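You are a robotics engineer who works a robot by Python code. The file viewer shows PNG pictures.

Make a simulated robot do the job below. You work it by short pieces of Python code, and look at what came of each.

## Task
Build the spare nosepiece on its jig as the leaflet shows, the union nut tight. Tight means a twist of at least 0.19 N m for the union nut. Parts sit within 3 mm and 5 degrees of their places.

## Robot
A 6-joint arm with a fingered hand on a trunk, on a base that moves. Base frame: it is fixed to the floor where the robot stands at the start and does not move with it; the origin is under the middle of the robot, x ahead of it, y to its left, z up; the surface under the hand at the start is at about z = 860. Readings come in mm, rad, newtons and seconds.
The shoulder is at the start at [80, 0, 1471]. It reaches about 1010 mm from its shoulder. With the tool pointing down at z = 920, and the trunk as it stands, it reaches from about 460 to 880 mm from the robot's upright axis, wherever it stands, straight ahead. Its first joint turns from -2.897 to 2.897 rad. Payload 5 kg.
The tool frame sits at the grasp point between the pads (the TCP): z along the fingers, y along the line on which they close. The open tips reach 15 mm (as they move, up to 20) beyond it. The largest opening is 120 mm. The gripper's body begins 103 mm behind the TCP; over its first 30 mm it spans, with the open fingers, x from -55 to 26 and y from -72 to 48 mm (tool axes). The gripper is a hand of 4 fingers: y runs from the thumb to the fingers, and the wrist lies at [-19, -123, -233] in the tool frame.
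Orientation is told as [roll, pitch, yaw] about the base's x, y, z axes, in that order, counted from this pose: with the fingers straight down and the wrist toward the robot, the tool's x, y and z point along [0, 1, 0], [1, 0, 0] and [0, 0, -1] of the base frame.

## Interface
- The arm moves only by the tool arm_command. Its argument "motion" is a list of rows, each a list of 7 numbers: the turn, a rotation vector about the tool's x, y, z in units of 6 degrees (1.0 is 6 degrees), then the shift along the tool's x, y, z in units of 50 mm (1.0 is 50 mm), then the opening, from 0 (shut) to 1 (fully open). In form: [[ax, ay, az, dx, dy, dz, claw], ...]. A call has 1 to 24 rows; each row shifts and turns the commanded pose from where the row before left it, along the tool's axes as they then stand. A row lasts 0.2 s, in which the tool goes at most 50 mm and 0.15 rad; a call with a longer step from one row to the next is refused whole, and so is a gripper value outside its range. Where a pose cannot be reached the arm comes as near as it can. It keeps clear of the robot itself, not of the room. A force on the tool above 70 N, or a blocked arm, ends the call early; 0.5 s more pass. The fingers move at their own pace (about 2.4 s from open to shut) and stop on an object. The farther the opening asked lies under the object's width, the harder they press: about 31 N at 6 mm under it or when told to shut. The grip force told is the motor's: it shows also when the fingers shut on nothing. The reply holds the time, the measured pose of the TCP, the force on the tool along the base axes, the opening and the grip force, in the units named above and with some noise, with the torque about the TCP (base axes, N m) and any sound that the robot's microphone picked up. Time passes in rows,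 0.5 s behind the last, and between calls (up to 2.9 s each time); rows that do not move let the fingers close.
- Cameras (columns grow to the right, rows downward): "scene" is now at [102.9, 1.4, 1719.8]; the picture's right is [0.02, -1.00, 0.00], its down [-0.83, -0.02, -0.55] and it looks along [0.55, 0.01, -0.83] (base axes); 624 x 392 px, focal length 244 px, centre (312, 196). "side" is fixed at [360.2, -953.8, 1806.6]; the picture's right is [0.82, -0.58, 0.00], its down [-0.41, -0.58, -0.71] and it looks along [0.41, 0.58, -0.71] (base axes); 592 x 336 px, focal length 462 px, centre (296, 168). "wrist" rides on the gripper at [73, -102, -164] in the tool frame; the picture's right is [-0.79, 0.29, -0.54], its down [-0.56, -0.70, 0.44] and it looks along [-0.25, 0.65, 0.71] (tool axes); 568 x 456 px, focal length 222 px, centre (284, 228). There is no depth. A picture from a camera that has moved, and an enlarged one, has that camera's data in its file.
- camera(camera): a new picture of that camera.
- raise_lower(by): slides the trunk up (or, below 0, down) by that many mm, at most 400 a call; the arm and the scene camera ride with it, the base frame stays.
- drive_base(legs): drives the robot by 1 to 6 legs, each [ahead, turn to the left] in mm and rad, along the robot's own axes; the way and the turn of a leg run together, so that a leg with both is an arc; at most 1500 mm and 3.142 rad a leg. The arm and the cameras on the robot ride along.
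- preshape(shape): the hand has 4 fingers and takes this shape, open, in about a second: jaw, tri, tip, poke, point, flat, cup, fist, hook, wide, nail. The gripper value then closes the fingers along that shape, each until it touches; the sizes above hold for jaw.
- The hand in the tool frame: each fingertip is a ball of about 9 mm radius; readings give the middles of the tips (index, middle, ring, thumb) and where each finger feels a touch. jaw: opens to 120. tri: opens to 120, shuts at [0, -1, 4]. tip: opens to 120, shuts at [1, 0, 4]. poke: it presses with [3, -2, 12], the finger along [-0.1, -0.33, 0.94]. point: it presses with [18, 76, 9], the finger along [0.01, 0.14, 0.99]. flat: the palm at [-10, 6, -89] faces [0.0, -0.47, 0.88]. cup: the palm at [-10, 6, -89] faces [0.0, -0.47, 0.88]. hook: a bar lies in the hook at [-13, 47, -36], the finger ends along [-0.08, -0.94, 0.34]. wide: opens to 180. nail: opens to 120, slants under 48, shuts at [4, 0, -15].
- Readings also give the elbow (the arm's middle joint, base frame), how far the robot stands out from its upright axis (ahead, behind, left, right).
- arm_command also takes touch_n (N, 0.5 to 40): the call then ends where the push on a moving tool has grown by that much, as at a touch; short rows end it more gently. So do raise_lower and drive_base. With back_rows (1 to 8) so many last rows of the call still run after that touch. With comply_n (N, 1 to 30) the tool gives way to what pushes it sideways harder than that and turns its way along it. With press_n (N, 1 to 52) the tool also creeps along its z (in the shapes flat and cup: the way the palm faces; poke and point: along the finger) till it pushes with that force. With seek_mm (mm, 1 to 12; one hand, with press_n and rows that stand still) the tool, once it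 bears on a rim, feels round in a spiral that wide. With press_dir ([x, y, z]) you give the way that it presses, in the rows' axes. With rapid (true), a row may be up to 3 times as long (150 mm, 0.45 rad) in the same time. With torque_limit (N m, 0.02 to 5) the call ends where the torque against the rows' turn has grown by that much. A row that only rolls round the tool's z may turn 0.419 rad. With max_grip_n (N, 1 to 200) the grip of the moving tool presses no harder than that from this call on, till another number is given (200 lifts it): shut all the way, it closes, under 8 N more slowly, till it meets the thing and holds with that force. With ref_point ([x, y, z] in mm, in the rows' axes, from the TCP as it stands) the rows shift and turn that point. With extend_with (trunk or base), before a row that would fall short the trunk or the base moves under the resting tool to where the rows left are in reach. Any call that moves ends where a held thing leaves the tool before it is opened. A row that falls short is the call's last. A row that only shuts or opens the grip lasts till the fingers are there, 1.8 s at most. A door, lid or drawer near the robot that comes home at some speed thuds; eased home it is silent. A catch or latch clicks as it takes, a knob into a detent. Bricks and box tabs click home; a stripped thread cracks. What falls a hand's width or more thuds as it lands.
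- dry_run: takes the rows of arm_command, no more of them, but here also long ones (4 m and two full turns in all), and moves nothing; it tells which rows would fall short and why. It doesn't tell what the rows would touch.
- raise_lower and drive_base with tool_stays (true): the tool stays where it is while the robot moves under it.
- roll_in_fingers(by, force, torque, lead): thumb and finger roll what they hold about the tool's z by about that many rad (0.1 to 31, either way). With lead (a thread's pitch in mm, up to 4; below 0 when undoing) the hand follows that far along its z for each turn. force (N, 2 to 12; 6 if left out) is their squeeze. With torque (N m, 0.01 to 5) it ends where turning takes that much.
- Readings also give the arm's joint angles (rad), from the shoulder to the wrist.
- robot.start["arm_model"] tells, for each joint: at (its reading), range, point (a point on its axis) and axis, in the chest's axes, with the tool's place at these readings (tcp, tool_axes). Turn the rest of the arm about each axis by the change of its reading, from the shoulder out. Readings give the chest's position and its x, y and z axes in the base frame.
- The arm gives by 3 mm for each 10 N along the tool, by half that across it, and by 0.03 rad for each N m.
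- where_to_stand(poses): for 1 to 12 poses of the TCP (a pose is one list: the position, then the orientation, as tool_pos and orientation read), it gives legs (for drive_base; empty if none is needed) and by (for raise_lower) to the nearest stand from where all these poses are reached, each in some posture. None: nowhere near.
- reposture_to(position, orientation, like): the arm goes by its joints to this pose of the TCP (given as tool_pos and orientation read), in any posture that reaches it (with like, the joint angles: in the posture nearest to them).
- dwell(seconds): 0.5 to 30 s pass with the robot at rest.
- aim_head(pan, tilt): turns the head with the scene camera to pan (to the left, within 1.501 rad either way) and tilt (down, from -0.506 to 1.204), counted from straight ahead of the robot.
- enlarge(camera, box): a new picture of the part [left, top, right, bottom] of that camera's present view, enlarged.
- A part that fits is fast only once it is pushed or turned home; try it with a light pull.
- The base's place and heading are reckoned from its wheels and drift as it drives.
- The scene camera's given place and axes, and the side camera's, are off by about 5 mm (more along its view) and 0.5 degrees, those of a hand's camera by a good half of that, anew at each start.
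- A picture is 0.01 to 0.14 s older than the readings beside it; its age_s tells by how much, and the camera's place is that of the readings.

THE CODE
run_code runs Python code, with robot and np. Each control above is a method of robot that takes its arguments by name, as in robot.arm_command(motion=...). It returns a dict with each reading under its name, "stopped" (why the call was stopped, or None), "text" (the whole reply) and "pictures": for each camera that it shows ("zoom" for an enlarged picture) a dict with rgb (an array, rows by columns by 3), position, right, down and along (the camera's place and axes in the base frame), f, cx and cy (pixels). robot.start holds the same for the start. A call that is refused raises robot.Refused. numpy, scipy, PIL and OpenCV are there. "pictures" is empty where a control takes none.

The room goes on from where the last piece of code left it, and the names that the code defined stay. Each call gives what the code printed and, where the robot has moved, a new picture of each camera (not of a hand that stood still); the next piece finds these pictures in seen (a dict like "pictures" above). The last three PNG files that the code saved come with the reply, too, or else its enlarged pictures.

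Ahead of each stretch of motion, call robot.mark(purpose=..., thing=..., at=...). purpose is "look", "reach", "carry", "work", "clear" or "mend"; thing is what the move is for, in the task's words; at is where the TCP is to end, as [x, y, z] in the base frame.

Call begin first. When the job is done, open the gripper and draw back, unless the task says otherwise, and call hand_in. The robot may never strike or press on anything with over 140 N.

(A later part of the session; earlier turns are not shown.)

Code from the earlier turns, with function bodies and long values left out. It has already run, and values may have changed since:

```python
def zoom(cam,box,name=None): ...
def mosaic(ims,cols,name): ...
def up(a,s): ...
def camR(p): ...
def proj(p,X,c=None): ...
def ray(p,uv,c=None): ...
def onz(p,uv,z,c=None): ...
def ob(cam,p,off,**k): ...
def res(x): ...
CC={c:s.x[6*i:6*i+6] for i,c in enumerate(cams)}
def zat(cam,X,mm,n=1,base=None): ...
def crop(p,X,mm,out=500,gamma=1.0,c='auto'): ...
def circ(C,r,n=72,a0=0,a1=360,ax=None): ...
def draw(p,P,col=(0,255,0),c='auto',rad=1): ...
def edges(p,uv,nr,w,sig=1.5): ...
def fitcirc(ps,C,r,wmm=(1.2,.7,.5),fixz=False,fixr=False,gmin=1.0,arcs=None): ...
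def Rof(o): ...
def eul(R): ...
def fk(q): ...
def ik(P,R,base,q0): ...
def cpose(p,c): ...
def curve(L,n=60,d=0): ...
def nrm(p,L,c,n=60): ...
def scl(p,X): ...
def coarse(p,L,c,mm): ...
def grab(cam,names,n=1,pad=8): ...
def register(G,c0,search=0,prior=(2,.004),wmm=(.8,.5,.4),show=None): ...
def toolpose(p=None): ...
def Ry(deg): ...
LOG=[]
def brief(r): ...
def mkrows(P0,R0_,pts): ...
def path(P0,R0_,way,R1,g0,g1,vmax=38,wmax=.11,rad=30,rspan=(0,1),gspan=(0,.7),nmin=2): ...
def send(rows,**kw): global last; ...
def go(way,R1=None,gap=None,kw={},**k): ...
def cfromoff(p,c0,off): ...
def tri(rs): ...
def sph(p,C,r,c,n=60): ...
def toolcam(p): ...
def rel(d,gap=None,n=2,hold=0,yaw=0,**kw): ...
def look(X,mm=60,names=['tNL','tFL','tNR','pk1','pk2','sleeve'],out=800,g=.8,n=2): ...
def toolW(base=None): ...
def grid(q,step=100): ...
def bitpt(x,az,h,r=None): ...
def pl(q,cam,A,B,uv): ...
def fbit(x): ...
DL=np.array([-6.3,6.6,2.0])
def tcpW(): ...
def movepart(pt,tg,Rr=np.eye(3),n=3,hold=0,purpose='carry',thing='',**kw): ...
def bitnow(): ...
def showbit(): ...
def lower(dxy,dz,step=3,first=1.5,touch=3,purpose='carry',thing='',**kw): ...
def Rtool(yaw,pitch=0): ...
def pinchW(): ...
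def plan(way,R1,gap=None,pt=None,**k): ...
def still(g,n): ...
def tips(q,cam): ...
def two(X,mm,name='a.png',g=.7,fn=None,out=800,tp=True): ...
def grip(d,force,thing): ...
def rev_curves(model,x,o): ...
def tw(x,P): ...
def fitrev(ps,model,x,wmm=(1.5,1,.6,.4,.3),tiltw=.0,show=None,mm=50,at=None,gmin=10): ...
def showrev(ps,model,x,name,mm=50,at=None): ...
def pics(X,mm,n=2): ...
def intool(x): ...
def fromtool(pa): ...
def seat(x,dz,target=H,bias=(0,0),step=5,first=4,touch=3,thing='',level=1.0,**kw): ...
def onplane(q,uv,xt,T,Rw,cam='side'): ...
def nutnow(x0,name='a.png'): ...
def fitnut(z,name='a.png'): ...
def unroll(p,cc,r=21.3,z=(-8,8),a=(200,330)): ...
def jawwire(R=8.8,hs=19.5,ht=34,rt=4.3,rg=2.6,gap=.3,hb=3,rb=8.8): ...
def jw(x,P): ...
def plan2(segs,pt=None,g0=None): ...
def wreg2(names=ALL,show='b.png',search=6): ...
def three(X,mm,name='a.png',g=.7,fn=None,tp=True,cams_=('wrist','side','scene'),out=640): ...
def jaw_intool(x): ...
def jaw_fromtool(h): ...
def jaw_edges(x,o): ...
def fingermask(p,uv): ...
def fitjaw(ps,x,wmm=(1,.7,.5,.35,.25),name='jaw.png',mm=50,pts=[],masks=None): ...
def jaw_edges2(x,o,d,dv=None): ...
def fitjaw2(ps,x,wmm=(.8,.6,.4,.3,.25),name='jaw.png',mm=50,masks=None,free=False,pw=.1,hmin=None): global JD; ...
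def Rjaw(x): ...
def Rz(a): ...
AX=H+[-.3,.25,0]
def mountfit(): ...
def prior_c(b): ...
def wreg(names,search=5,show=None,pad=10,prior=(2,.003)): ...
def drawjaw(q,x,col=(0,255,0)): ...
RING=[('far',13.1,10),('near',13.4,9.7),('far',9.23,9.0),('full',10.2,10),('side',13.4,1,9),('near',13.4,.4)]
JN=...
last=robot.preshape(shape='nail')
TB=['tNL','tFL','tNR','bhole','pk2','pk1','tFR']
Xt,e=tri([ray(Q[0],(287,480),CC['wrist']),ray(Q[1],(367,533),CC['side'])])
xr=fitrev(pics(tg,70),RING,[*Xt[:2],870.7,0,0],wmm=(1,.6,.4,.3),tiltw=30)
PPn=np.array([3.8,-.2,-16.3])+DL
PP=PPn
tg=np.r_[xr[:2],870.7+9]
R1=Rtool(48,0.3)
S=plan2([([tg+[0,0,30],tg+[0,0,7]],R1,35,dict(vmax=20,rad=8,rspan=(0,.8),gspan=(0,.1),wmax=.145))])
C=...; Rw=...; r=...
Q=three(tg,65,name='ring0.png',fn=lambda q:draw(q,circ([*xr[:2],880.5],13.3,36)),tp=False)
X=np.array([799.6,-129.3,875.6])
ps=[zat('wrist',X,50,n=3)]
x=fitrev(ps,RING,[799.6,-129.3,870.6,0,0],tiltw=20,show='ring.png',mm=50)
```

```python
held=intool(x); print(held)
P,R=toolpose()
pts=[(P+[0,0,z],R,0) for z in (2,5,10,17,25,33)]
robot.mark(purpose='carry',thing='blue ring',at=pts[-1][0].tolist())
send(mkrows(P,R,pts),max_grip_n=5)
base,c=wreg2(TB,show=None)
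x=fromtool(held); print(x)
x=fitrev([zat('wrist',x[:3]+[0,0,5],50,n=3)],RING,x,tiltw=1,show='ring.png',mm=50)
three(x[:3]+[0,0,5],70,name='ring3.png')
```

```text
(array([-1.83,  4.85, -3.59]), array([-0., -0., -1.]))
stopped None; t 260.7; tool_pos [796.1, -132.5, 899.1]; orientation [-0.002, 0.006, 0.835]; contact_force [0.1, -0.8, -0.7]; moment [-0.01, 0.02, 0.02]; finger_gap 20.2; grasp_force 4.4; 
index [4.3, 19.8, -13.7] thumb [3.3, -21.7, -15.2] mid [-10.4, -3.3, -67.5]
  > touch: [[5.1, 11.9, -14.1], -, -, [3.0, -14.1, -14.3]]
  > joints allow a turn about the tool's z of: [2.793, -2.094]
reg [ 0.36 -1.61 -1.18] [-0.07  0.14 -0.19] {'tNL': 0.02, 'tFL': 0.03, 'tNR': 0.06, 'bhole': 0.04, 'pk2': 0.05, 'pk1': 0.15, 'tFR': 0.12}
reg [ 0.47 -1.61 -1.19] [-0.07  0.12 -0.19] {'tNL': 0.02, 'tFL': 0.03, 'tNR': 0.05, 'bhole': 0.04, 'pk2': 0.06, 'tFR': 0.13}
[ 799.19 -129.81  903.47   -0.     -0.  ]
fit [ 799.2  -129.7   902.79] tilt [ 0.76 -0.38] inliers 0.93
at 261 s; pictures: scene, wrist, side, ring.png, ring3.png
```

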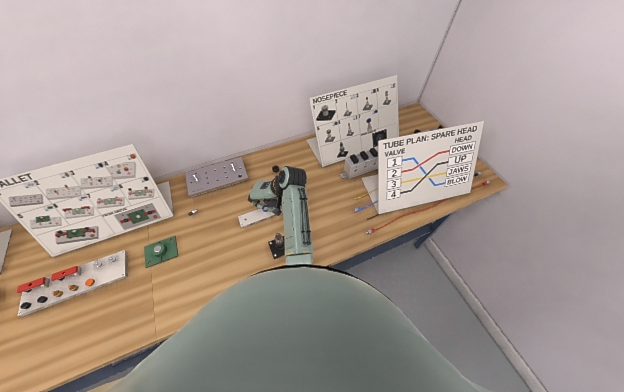

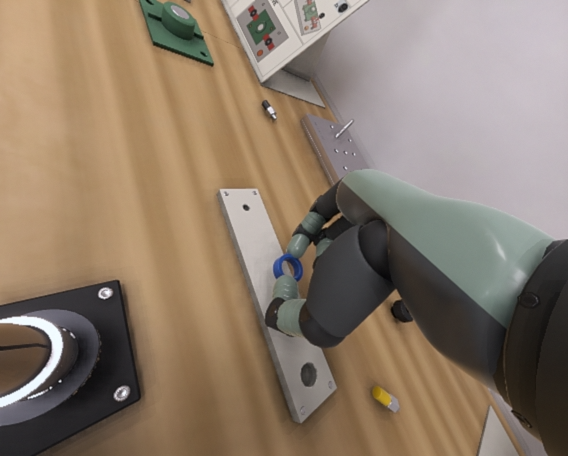

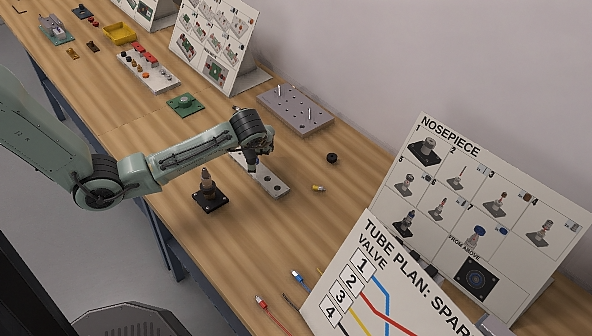

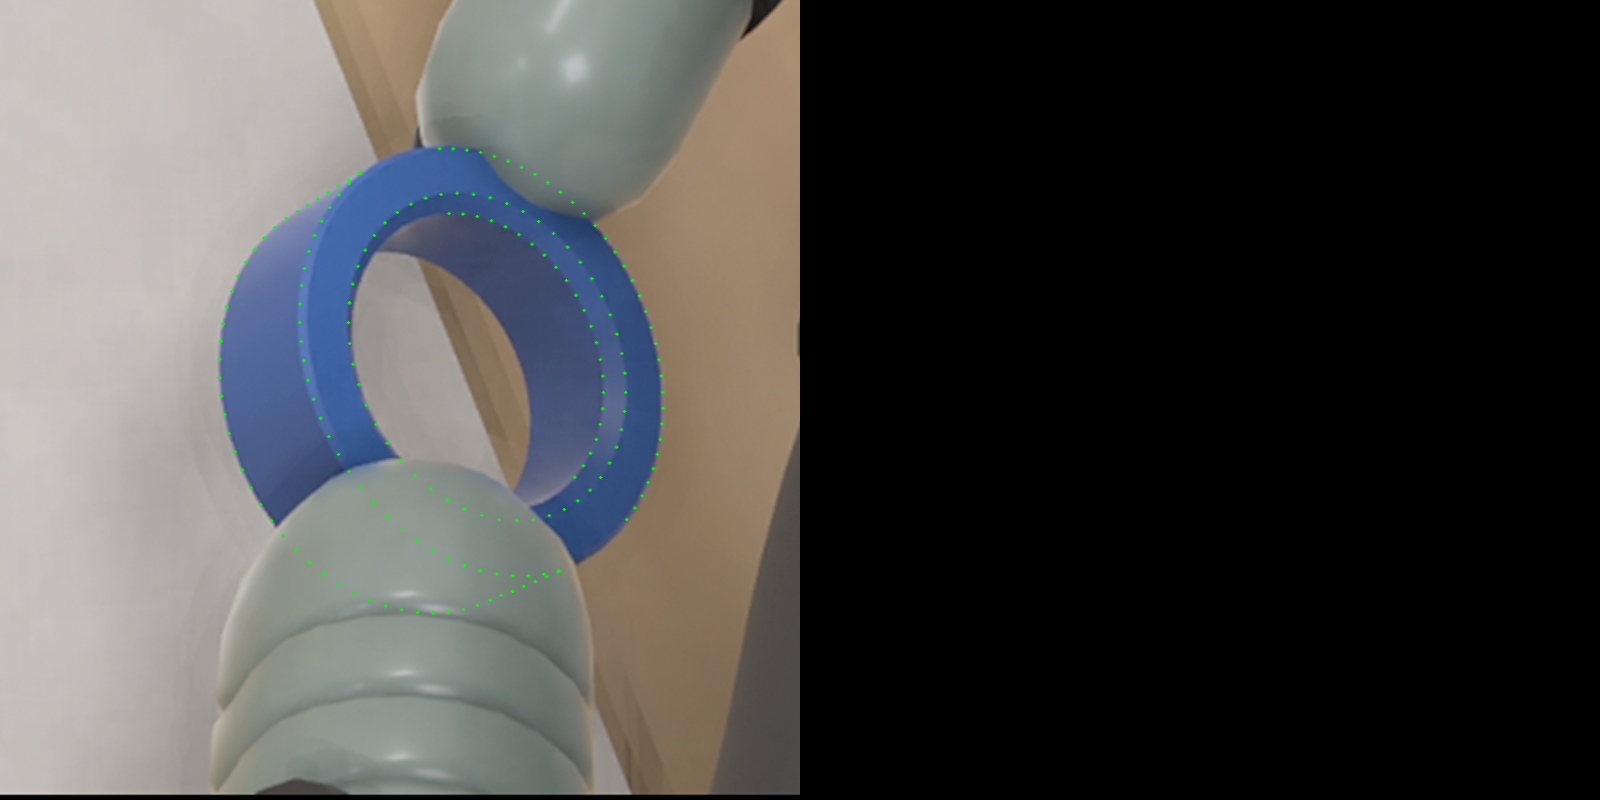

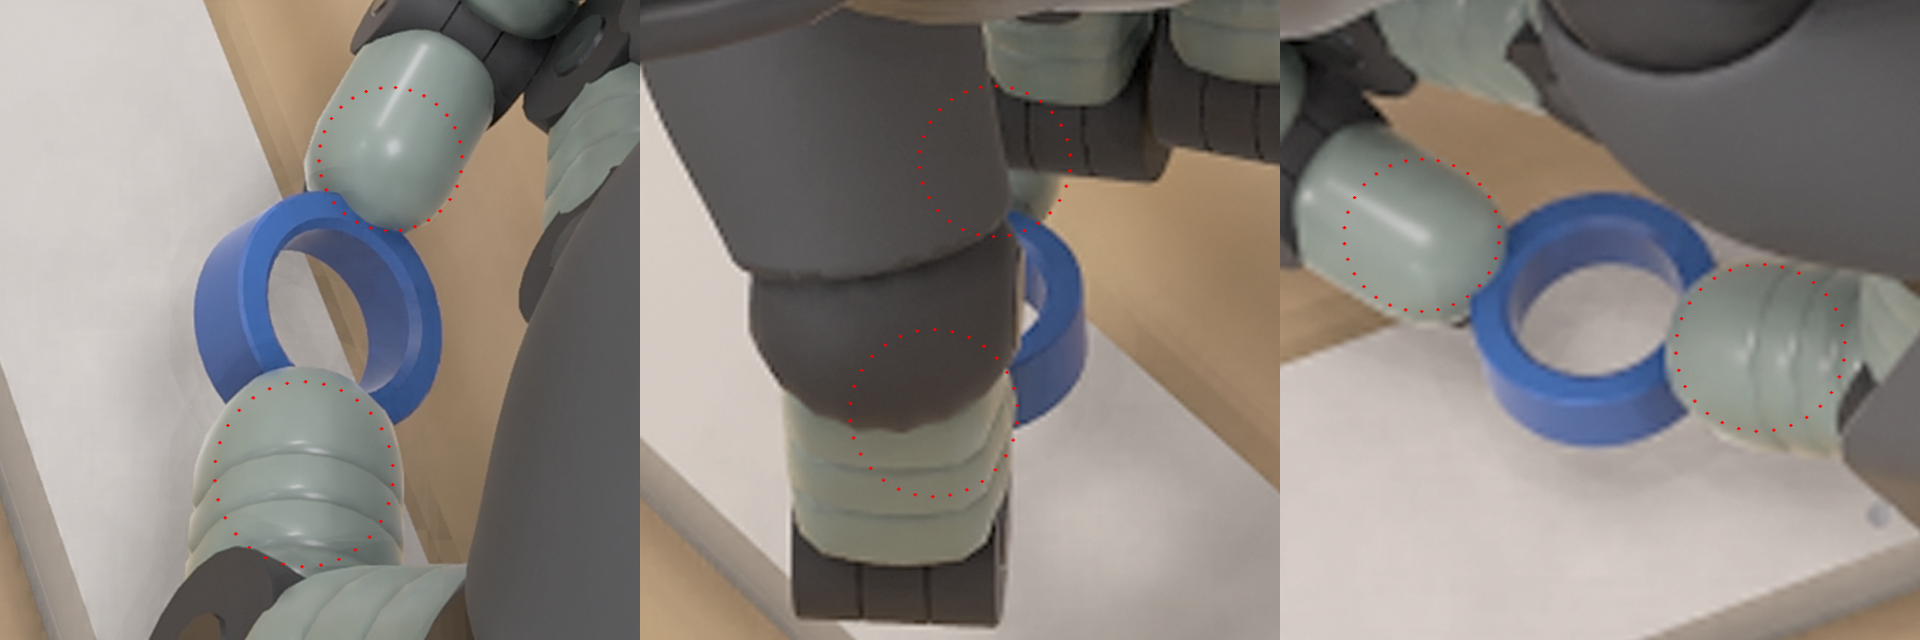

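```python
held=intool(x); print(held)
R1=Rtool(12,0.4)
C=x[:3]
tg=AX+[0,0,76]
way=[C+[0,0,60], np.r_[C[:2]*.6+tg[:2]*.4,tg[2]+16], np.r_[tg[:2],tg[2]+14], tg]
pl=plan2([(way,R1,None,dict(vmax=20))],pt=held[0])
rows,end=pl[0]
print(np.round(rows,2),end)
```

```text
(array([-1.76,  4.94, -2.91]), array([-0.01, -0.02, -1.  ]))
[18] every row is in reach
[[ 0.    0.    0.05 -0.   -0.   -0.04  0.  ]
 [ 0.    0.    0.15 -0.   -0.   -0.12  0.  ]
 [ 0.    0.    0.24 -0.   -0.   -0.18  0.  ]
 [ 0.    0.    0.31 -0.   -0.   -0.24  0.  ]
 [ 0.    0.01  0.37  0.01 -0.03 -0.28  0.  ]
 [ 0.    0.01  0.42  0.06 -0.1  -0.3   0.  ]
 [ 0.    0.01  0.46  0.12 -0.2  -0.26  0.  ]
 [ 0.    0.01  0.49  0.15 -0.27 -0.21  0.  ]
 [ 0.    0.01  0.5   0.15 -0.3  -0.18  0.  ]
 [ 0.    0.01  0.5   0.14 -0.33 -0.11  0.  ]
 [ 0.    0.01  0.49  0.13 -0.35 -0.04  0.  ]
 [ 0.    0.01  0.46  0.11 -0.34  0.01  0.  ]
 [ 0.    0.01  0.42  0.08 -0.31  0.01  0.  ]
 [ 0.    0.01  0.37  0.06 -0.28  0.01  0.  ]
 [ 0.    0.    0.31  0.04 -0.23  0.04  0.  ]
 [ 0.    0.    0.24  0.02 -0.15  0.09  0.  ]
 [ 0.    0.    0.15 -0.   -0.    0.12  0.  ]
 [ 0.    0.    0.05 -0.   -0.    0.04  0.  ]] [639.9341812778175, -151.03503065091724, 980.4872786149016]
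at 261 s; pictures: scene, wrist, side, 1408_zoom.png
```

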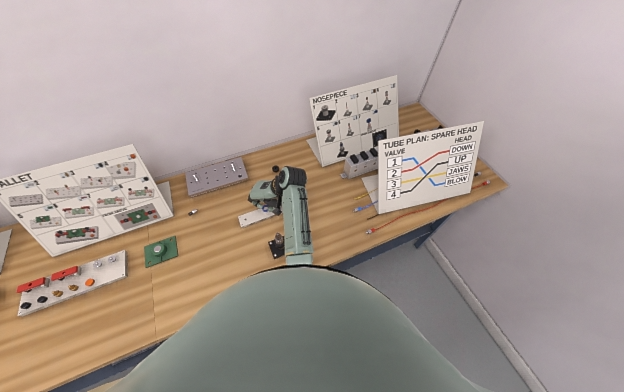

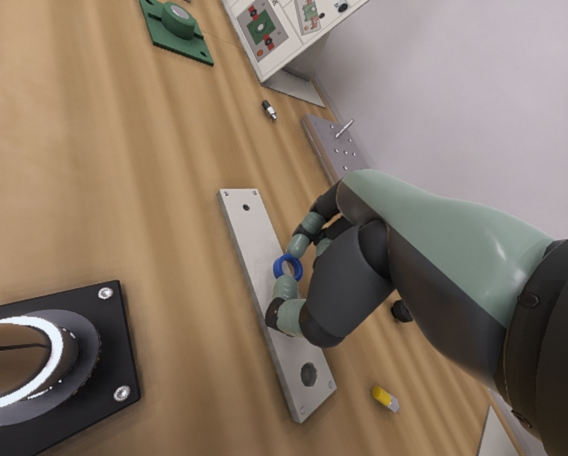

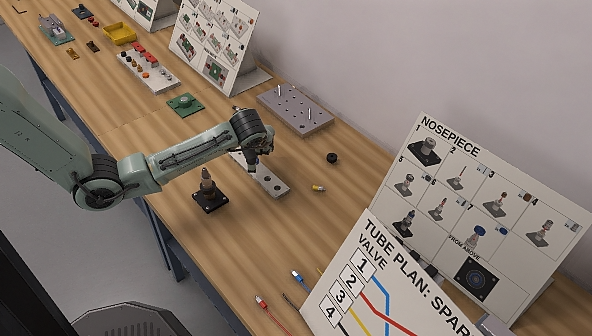

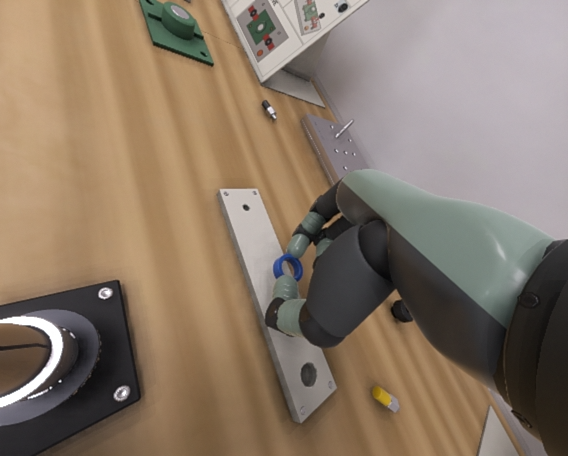

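```python
robot.mark(purpose='carry',thing='blue ring',at=end)
send(rows)
JN2=[k for k in JN if k!='blue']
base,c=wreg2(JN2,show='reg.png')
x=fromtool(held); print(x, AX)
ps=pics(x[:3]+[0,0,3],55,n=3)
x=fitrev(ps,RING,x,tiltw=1,show='ring.png',mm=60)
three(x[:3]+[0,0,-10],90,name='ring3.png')
```

```text
stopped None; t 264.5; tool_pos [640.7, -150.9, 982.6]; orientation [0.005, 0.011, 0.207]; contact_force [0.3, 0.2, -0.7]; moment [-0.01, -0.03, -0.05]; finger_gap 20.2; grasp_force 4.6; 
index [4.3, 19.8, -13.7] thumb [3.3, -21.7, -15.2] mid [-10.4, -3.3, -67.5]
  > touch: [[4.7, 11.8, -14.0], -, -, [2.5, -13.9, -13.6]]
  > joints allow a turn about the tool's z of: [1.396, -0.873]
reg [-2.67 -2.71 -1.26] [ 0.12  0.13 -0.21] {'jNL': 0.07, 'jFL': 0.07, 'jNR': 0.08, 'tNL': 0.02, 'tFL': 0.04, 'bhole': 0.06}
reg [-2.62 -2.65 -1.23] [ 0.13  0.12 -0.2 ] {'jNL': 0.07, 'jFL': 0.07, 'jNR': 0.08, 'tNL': 0.02, 'tFL': 0.04, 'bhole': 0.05}
[ 646.25 -146.02  986.14    0.02   -0.01] [ 646.6  -145.75  909.44]
fit [ 646.25 -146.04  986.05] tilt [1.18 0.14] inliers 0.9
at 265 s; pictures: scene, wrist, side, reg.png, ring.png, ring3.png
```

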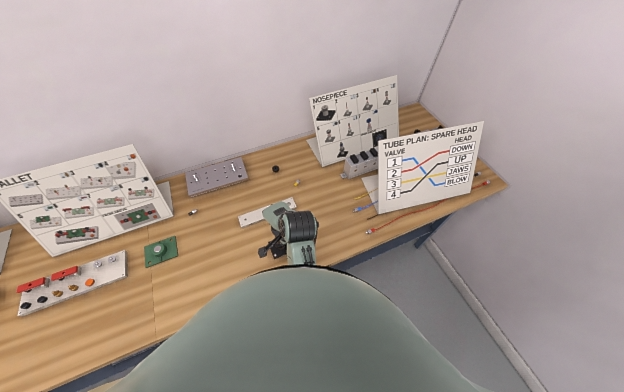

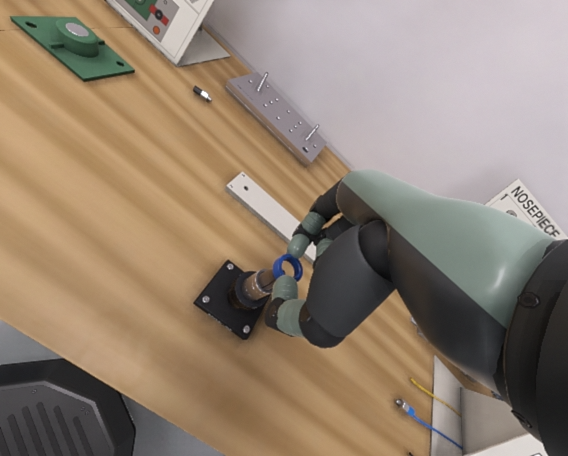

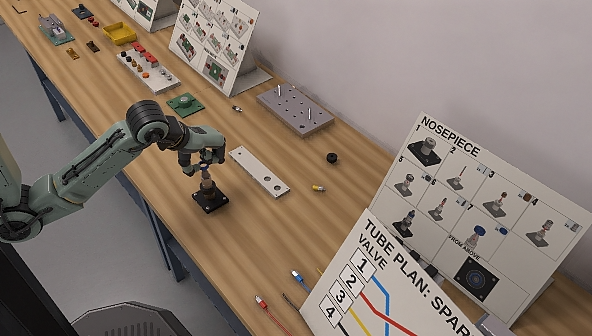

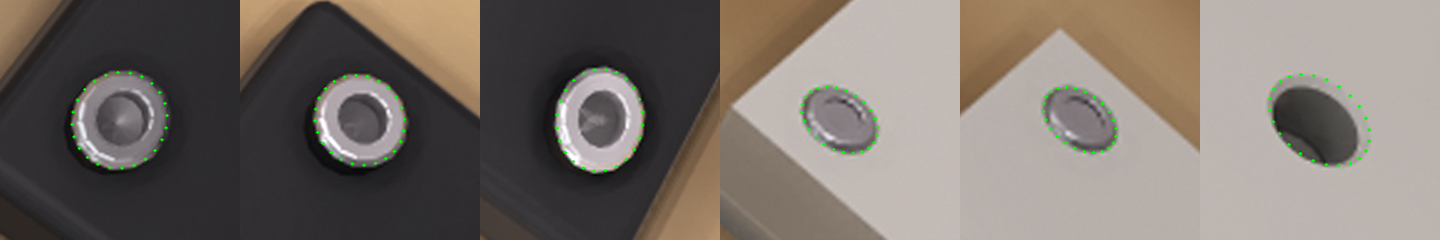

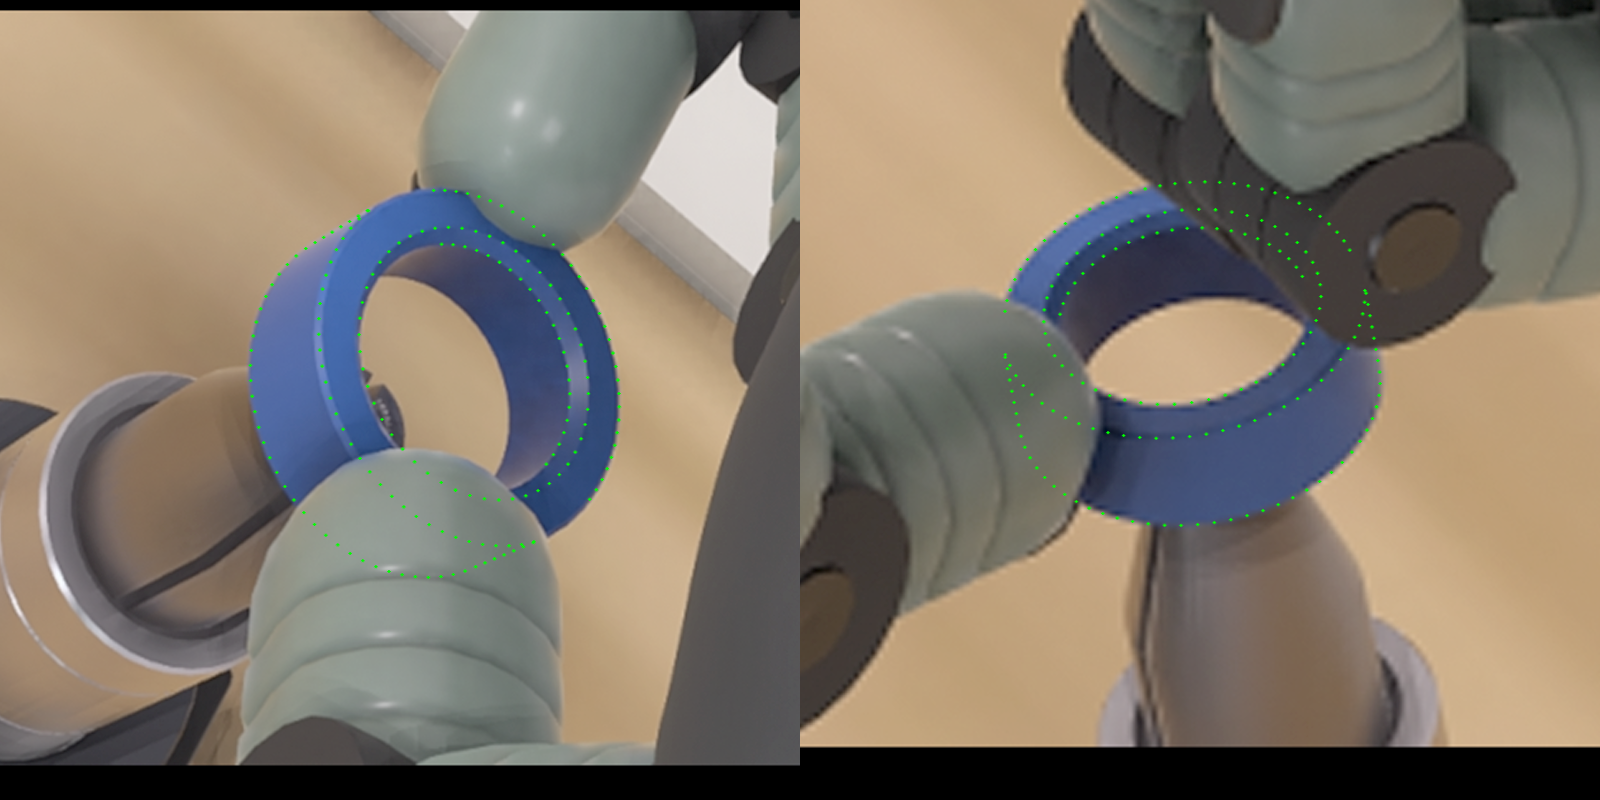

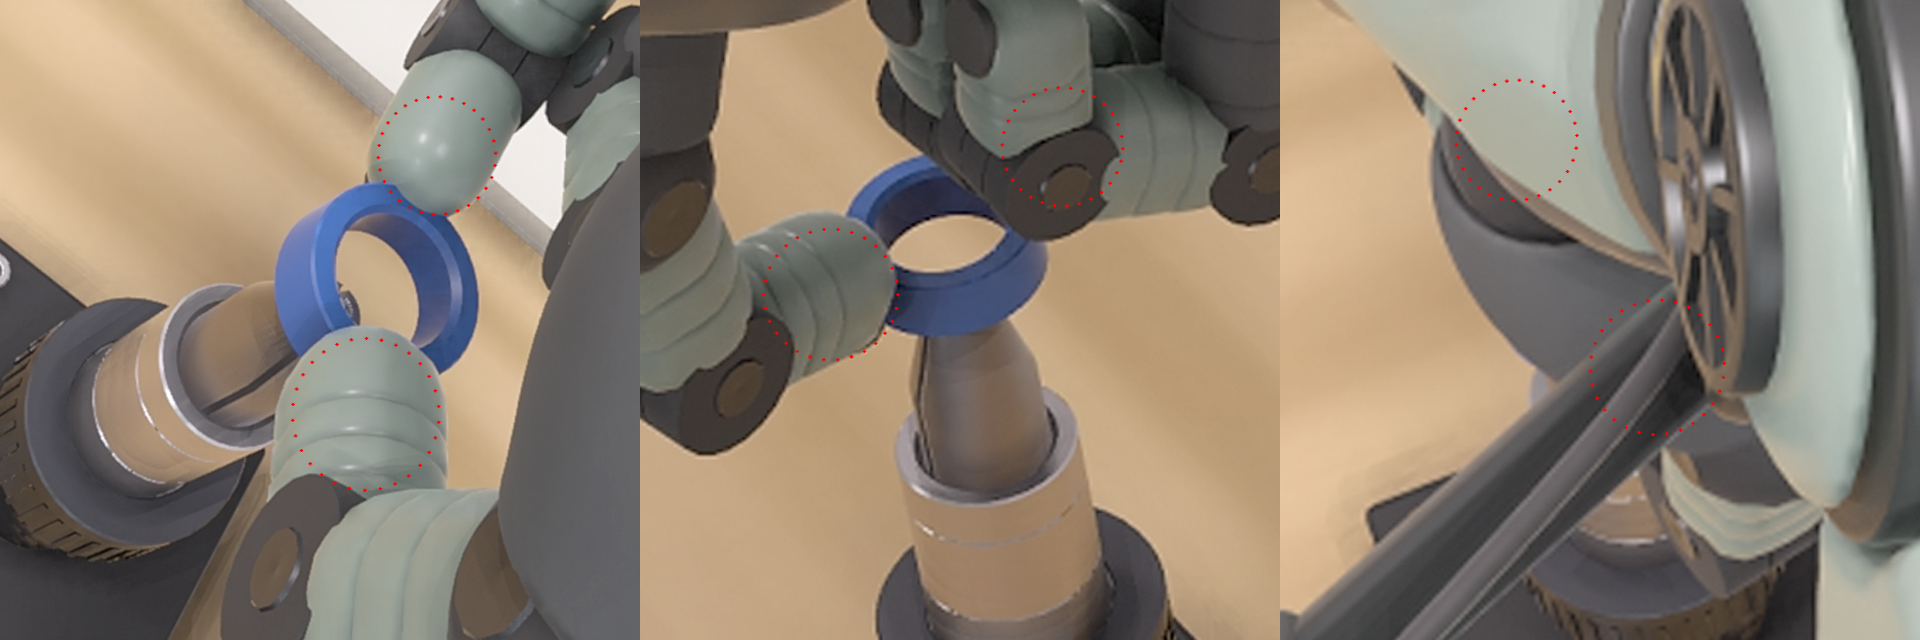

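```python
held=intool(x)
seat(x,35.5,target=AX,step=4,first=3,touch=2.5,thing='blue ring')
base,c=wreg2(JN2,show=None)
x=fromtool(held); print(x, x[:3]-AX)
ps=pics(x[:3]+[0,0,5],55,n=3)
x=fitrev(ps,RING,x,tiltw=1,show='ring.png',mm=60); print(x[:3]-AX)
two(x[:3]+[0,0,5],90,name='ring3.png')
```

```text
shift [0.36 0.19 0.09]
stopped stopped in row 10: the force on the tool changed by as much as was asked; the commanded pose now lies on the row's line, as far along as the tool got; t 267.2; tool_pos [641.1, -149.1, 947.8]; orientation [-0.014, 0.009, 0.205]; contact_force [0.1, 0.3, 2.0]; moment [-0.01, 0.01, 0.02]; finger_gap 20.2; grasp_force 5.2; 
index [4.3, 19.8, -13.7] thumb [2.5, -22.1, -16.9] mid [-10.4, -3.3, -67.5]
  > touch: [[5.1, 11.7, -13.7], -, -, [2.7, -14.5, -14.2]]
  > joints allow a turn about the tool's z of: [1.571, -1.047]
  > heard: snap
  > stopped in row 10: the force on the tool changed by as much as was asked; the commanded pose now lies on the row's line, as far along as the tool got
reg [-1.63 -3.72 -0.39] [ 0.04  0.17 -0.22] {'jNL': 0.06, 'jFL': 0.08, 'jNR': 0.07, 'tNL': 0.02, 'tFL': 0.05, 'bhole': 0.05}
reg [-1.55 -3.74 -0.38] [ 0.03  0.15 -0.22] {'jNL': 0.06, 'jFL': 0.08, 'jNR': 0.07, 'tNL': 0.02, 'tFL': 0.04, 'bhole': 0.05}
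[ 646.13 -146.31  951.23    0.     -0.  ] [-0.47 -0.56 41.79]
fit [ 646.29 -146.14  951.68] tilt [-0.18 -0.1 ] inliers 0.81
[-0.31 -0.39 42.24]
at 267 s; pictures: scene, wrist, side, ring.png, ring3.png
```

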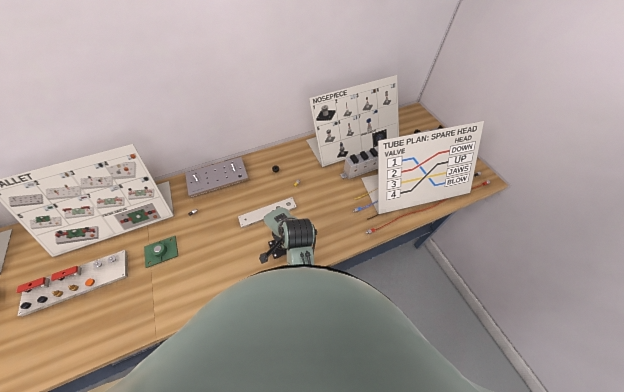

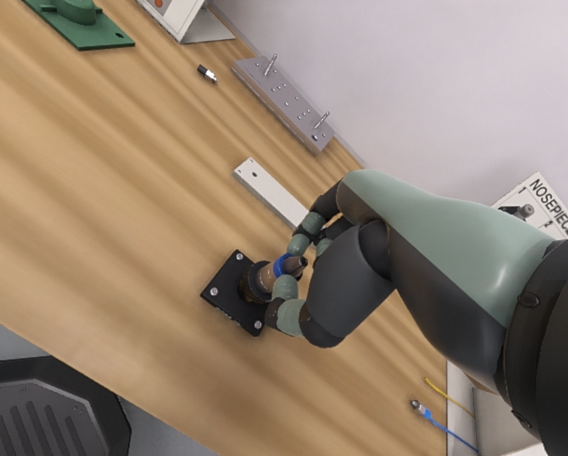

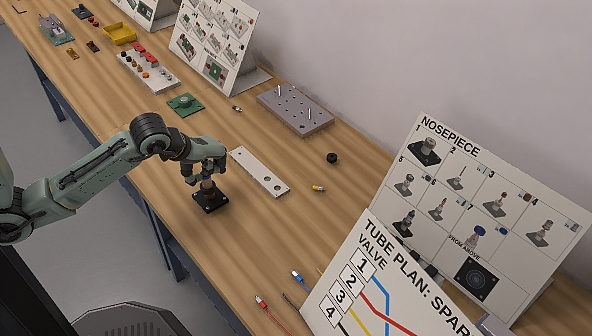

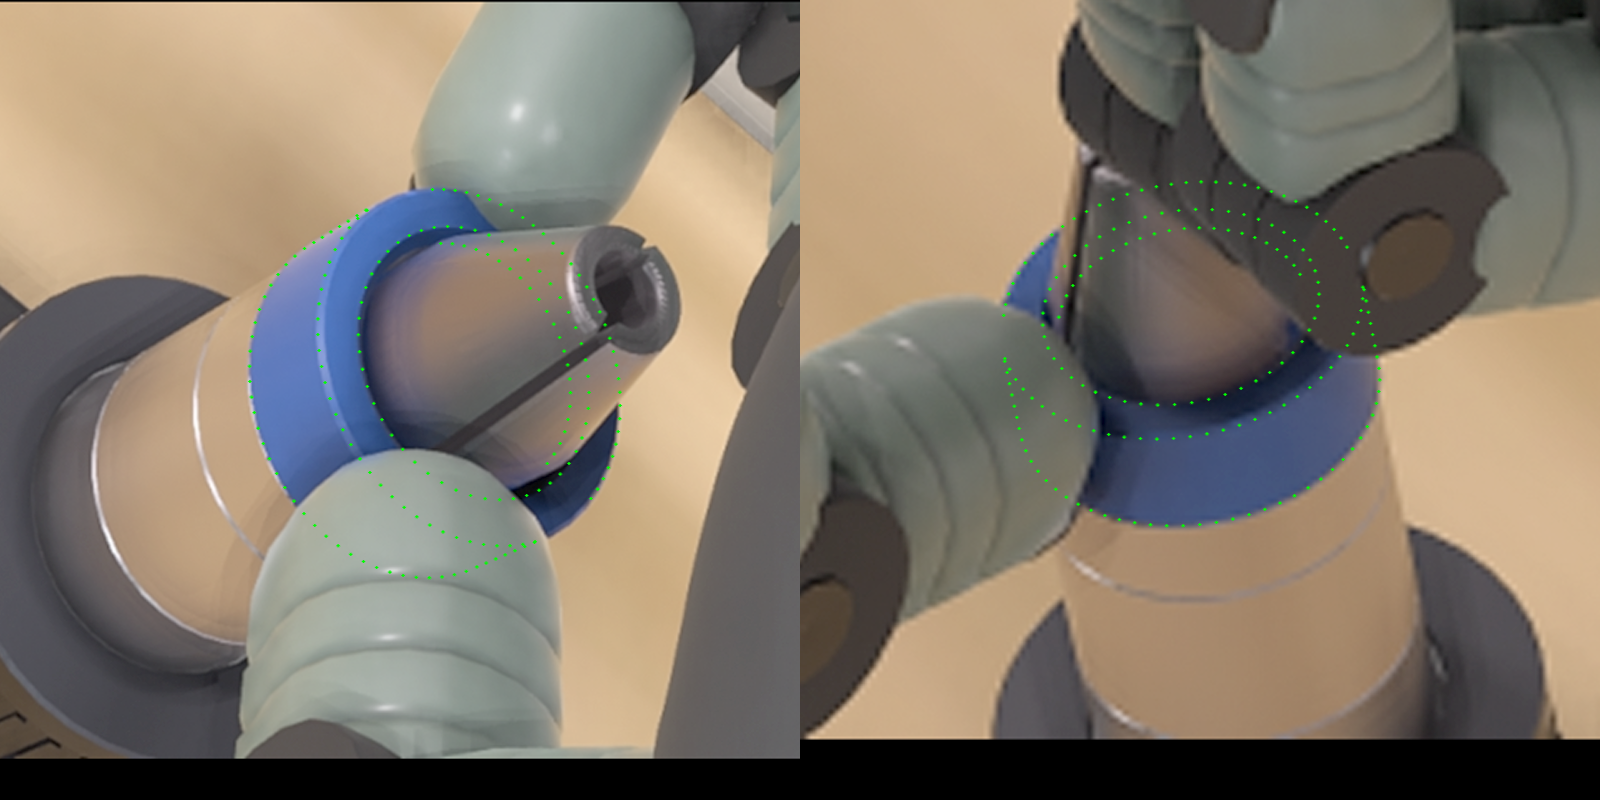

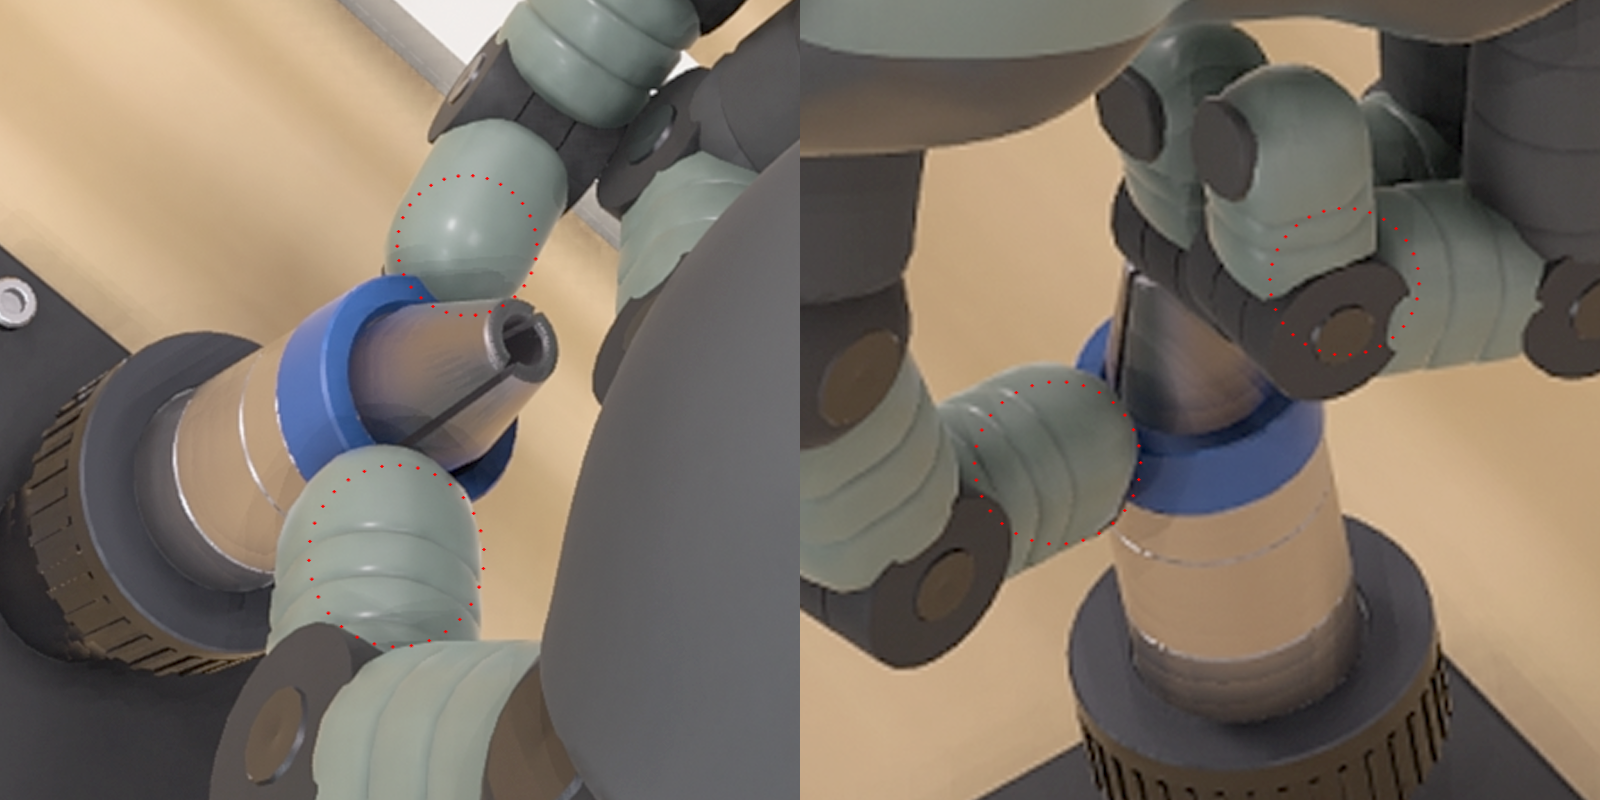

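```python
import re
for l in LOG:
    m=re.findall(r'heard:.*',l['text'])
    if m: print(l['t'],m,l['tool_pos'],l['contact_force'])
print(last['text'])
z=zoom('side',[385,195,510,310])
from PIL import Image
Image.fromarray(z['rgb']).resize((z['rgb'].shape[1]*2,z['rgb'].shape[0]*2),Image.BICUBIC).save('leaf2.png')
z=zoom('side',[385,205,425,245]); a=z['rgb']
z=zoom('side',[455,215,495,255]); b=z['rgb']
z=zoom('side',[452,255,502,305]); c_=z['rgb']
mosaic([np.array(Image.fromarray(i).resize((640,640),Image.BICUBIC)) for i in (a,b,c_)],3,'leaf3.png')
```

```text
267.2 ['heard: snap'] [641.1, -149.1, 947.8] [0.1, 0.3, 2.0]
t: 267.2
tool_pos: [641.1, -149.1, 947.8]
orientation: [-0.014, 0.009, 0.205]
contact_force: [0.1, 0.3, 2.0]
moment: [-0.01, 0.01, 0.02]
finger_gap: 20.2
grasp_force: 5.2
shape: nail
fingertips: [[4.3, 19.8, -13.7], [-10.4, -3.3, -67.5], [-32.4, -6.0, -76.1], [2.5, -22.1, -16.9]]
touch: [[5.1, 11.7, -13.7], -, -, [2.7, -14.5, -14.2]]
joint angles: [-0.117, -0.211, 0.0, 2.246, 0.248, -1.447, -0.405]
elbow: [212.4, -118.5, 1063.5]
joints allow a turn about the tool's z of: [1.571, -1.047]
trunk travel left (down, up): [-750.0, 90.0]
robot x, y, heading: [187.9, -101.7, -0.357]
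stands out: [511.0, 296.0, 338.0, 338.0]
chest position: [186.2, -97.4, 1471.8]
chest axes: [[0.9377, -0.3475, 0.0001], [0.3475, 0.9377, 0.0], [-0.0001, 0.0001, 1.0]]
head pan, tilt: [0.017, 0.983]
heard: snap
stopped in row 10: the force on the tool changed by as much as was asked; the commanded pose now lies on the row's line, as far along as the tool got
at 267 s; pictures: leaf2.png, leaf3.png
```

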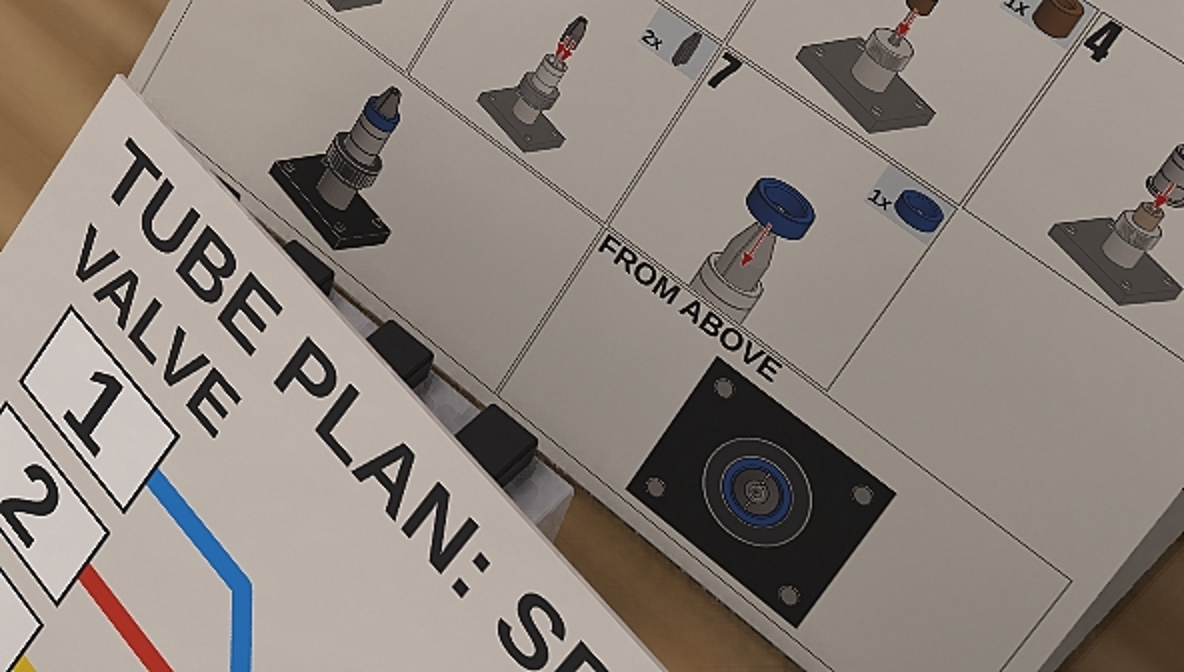

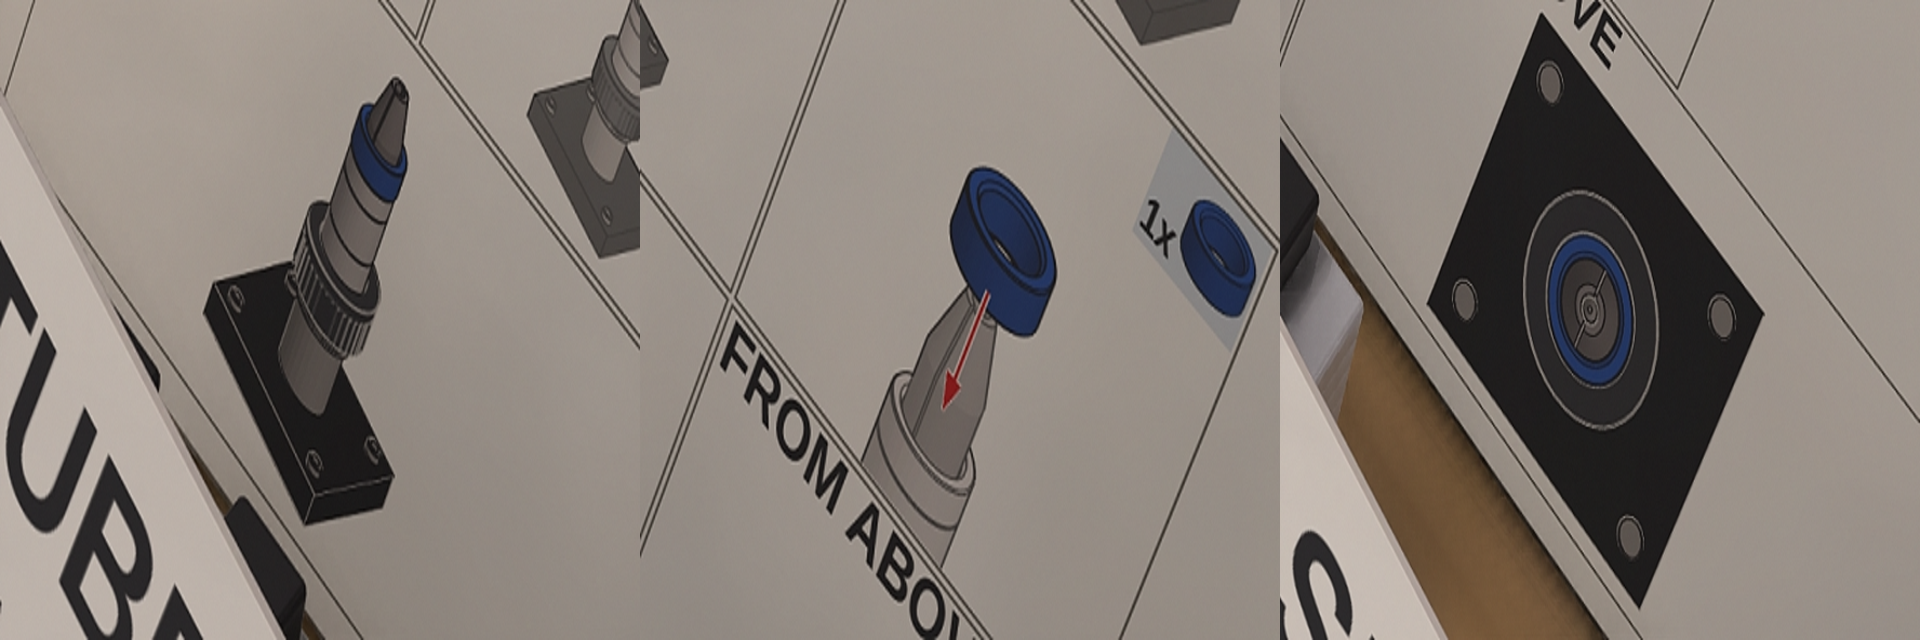

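```python
P,R=toolpose()
pts=[(P+[0,0,z],R,0) for z in (1,2,2.8)]
robot.mark(purpose='work',thing='blue ring',at=pts[-1][0].tolist())
send(mkrows(P,R,pts)+still(0,3),touch_n=5)
print(last.get('mean force'),last['contact_force'])
base,c=wreg2(JN2,show=None)
print(fromtool(held)[:3]-AX)
ps=pics(x[:3]+[0,0,5],55,n=3)
x2=fitrev(ps,RING,x,tiltw=1,show='ring.png',mm=60); print(x2[:3]-AX)
```

```text
stopped None; t 268.6; tool_pos [640.8, -150.4, 949.3]; orientation [-0.014, 0.011, 0.205]; contact_force [-0.3, -0.1, -1.3]; moment [-0.05, 0.04, -0.01]; finger_gap 19.7; grasp_force 5.2; 
index [4.3, 19.8, -13.7] thumb [2.5, -22.1, -16.9] mid [-10.4, -3.3, -67.5]
  > mean force: [0.26, -0.05, -2.09]
  > touch: [[4.5, 11.7, -12.9], -, -, [3.2, -13.7, -11.7]]
  > joints allow a turn about the tool's z of: [1.571, -1.047]
[0.26, -0.05, -2.09] [-0.3, -0.1, -1.3]
reg [-2.35 -2.63 -2.13] [-0.03  0.18 -0.26] {'jNL': 0.07, 'jFL': 0.07, 'jNR': 0.07, 'tNL': 0.02, 'tFL': 0.04, 'bhole': 0.08}
reg [-2.33 -2.69 -2.15] [-0.04  0.18 -0.27] {'jNL': 0.07, 'jFL': 0.07, 'jNR': 0.07, 'tNL': 0.02, 'tFL': 0.04, 'bhole': 0.08}
[-0.43 -0.41 43.77]
fit [ 646.19 -146.17  951.76] tilt [-0.11 -0.01] inliers 0.8
[-0.41 -0.42 42.32]
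at 269 s; pictures: scene, wrist, side, ring.png
```

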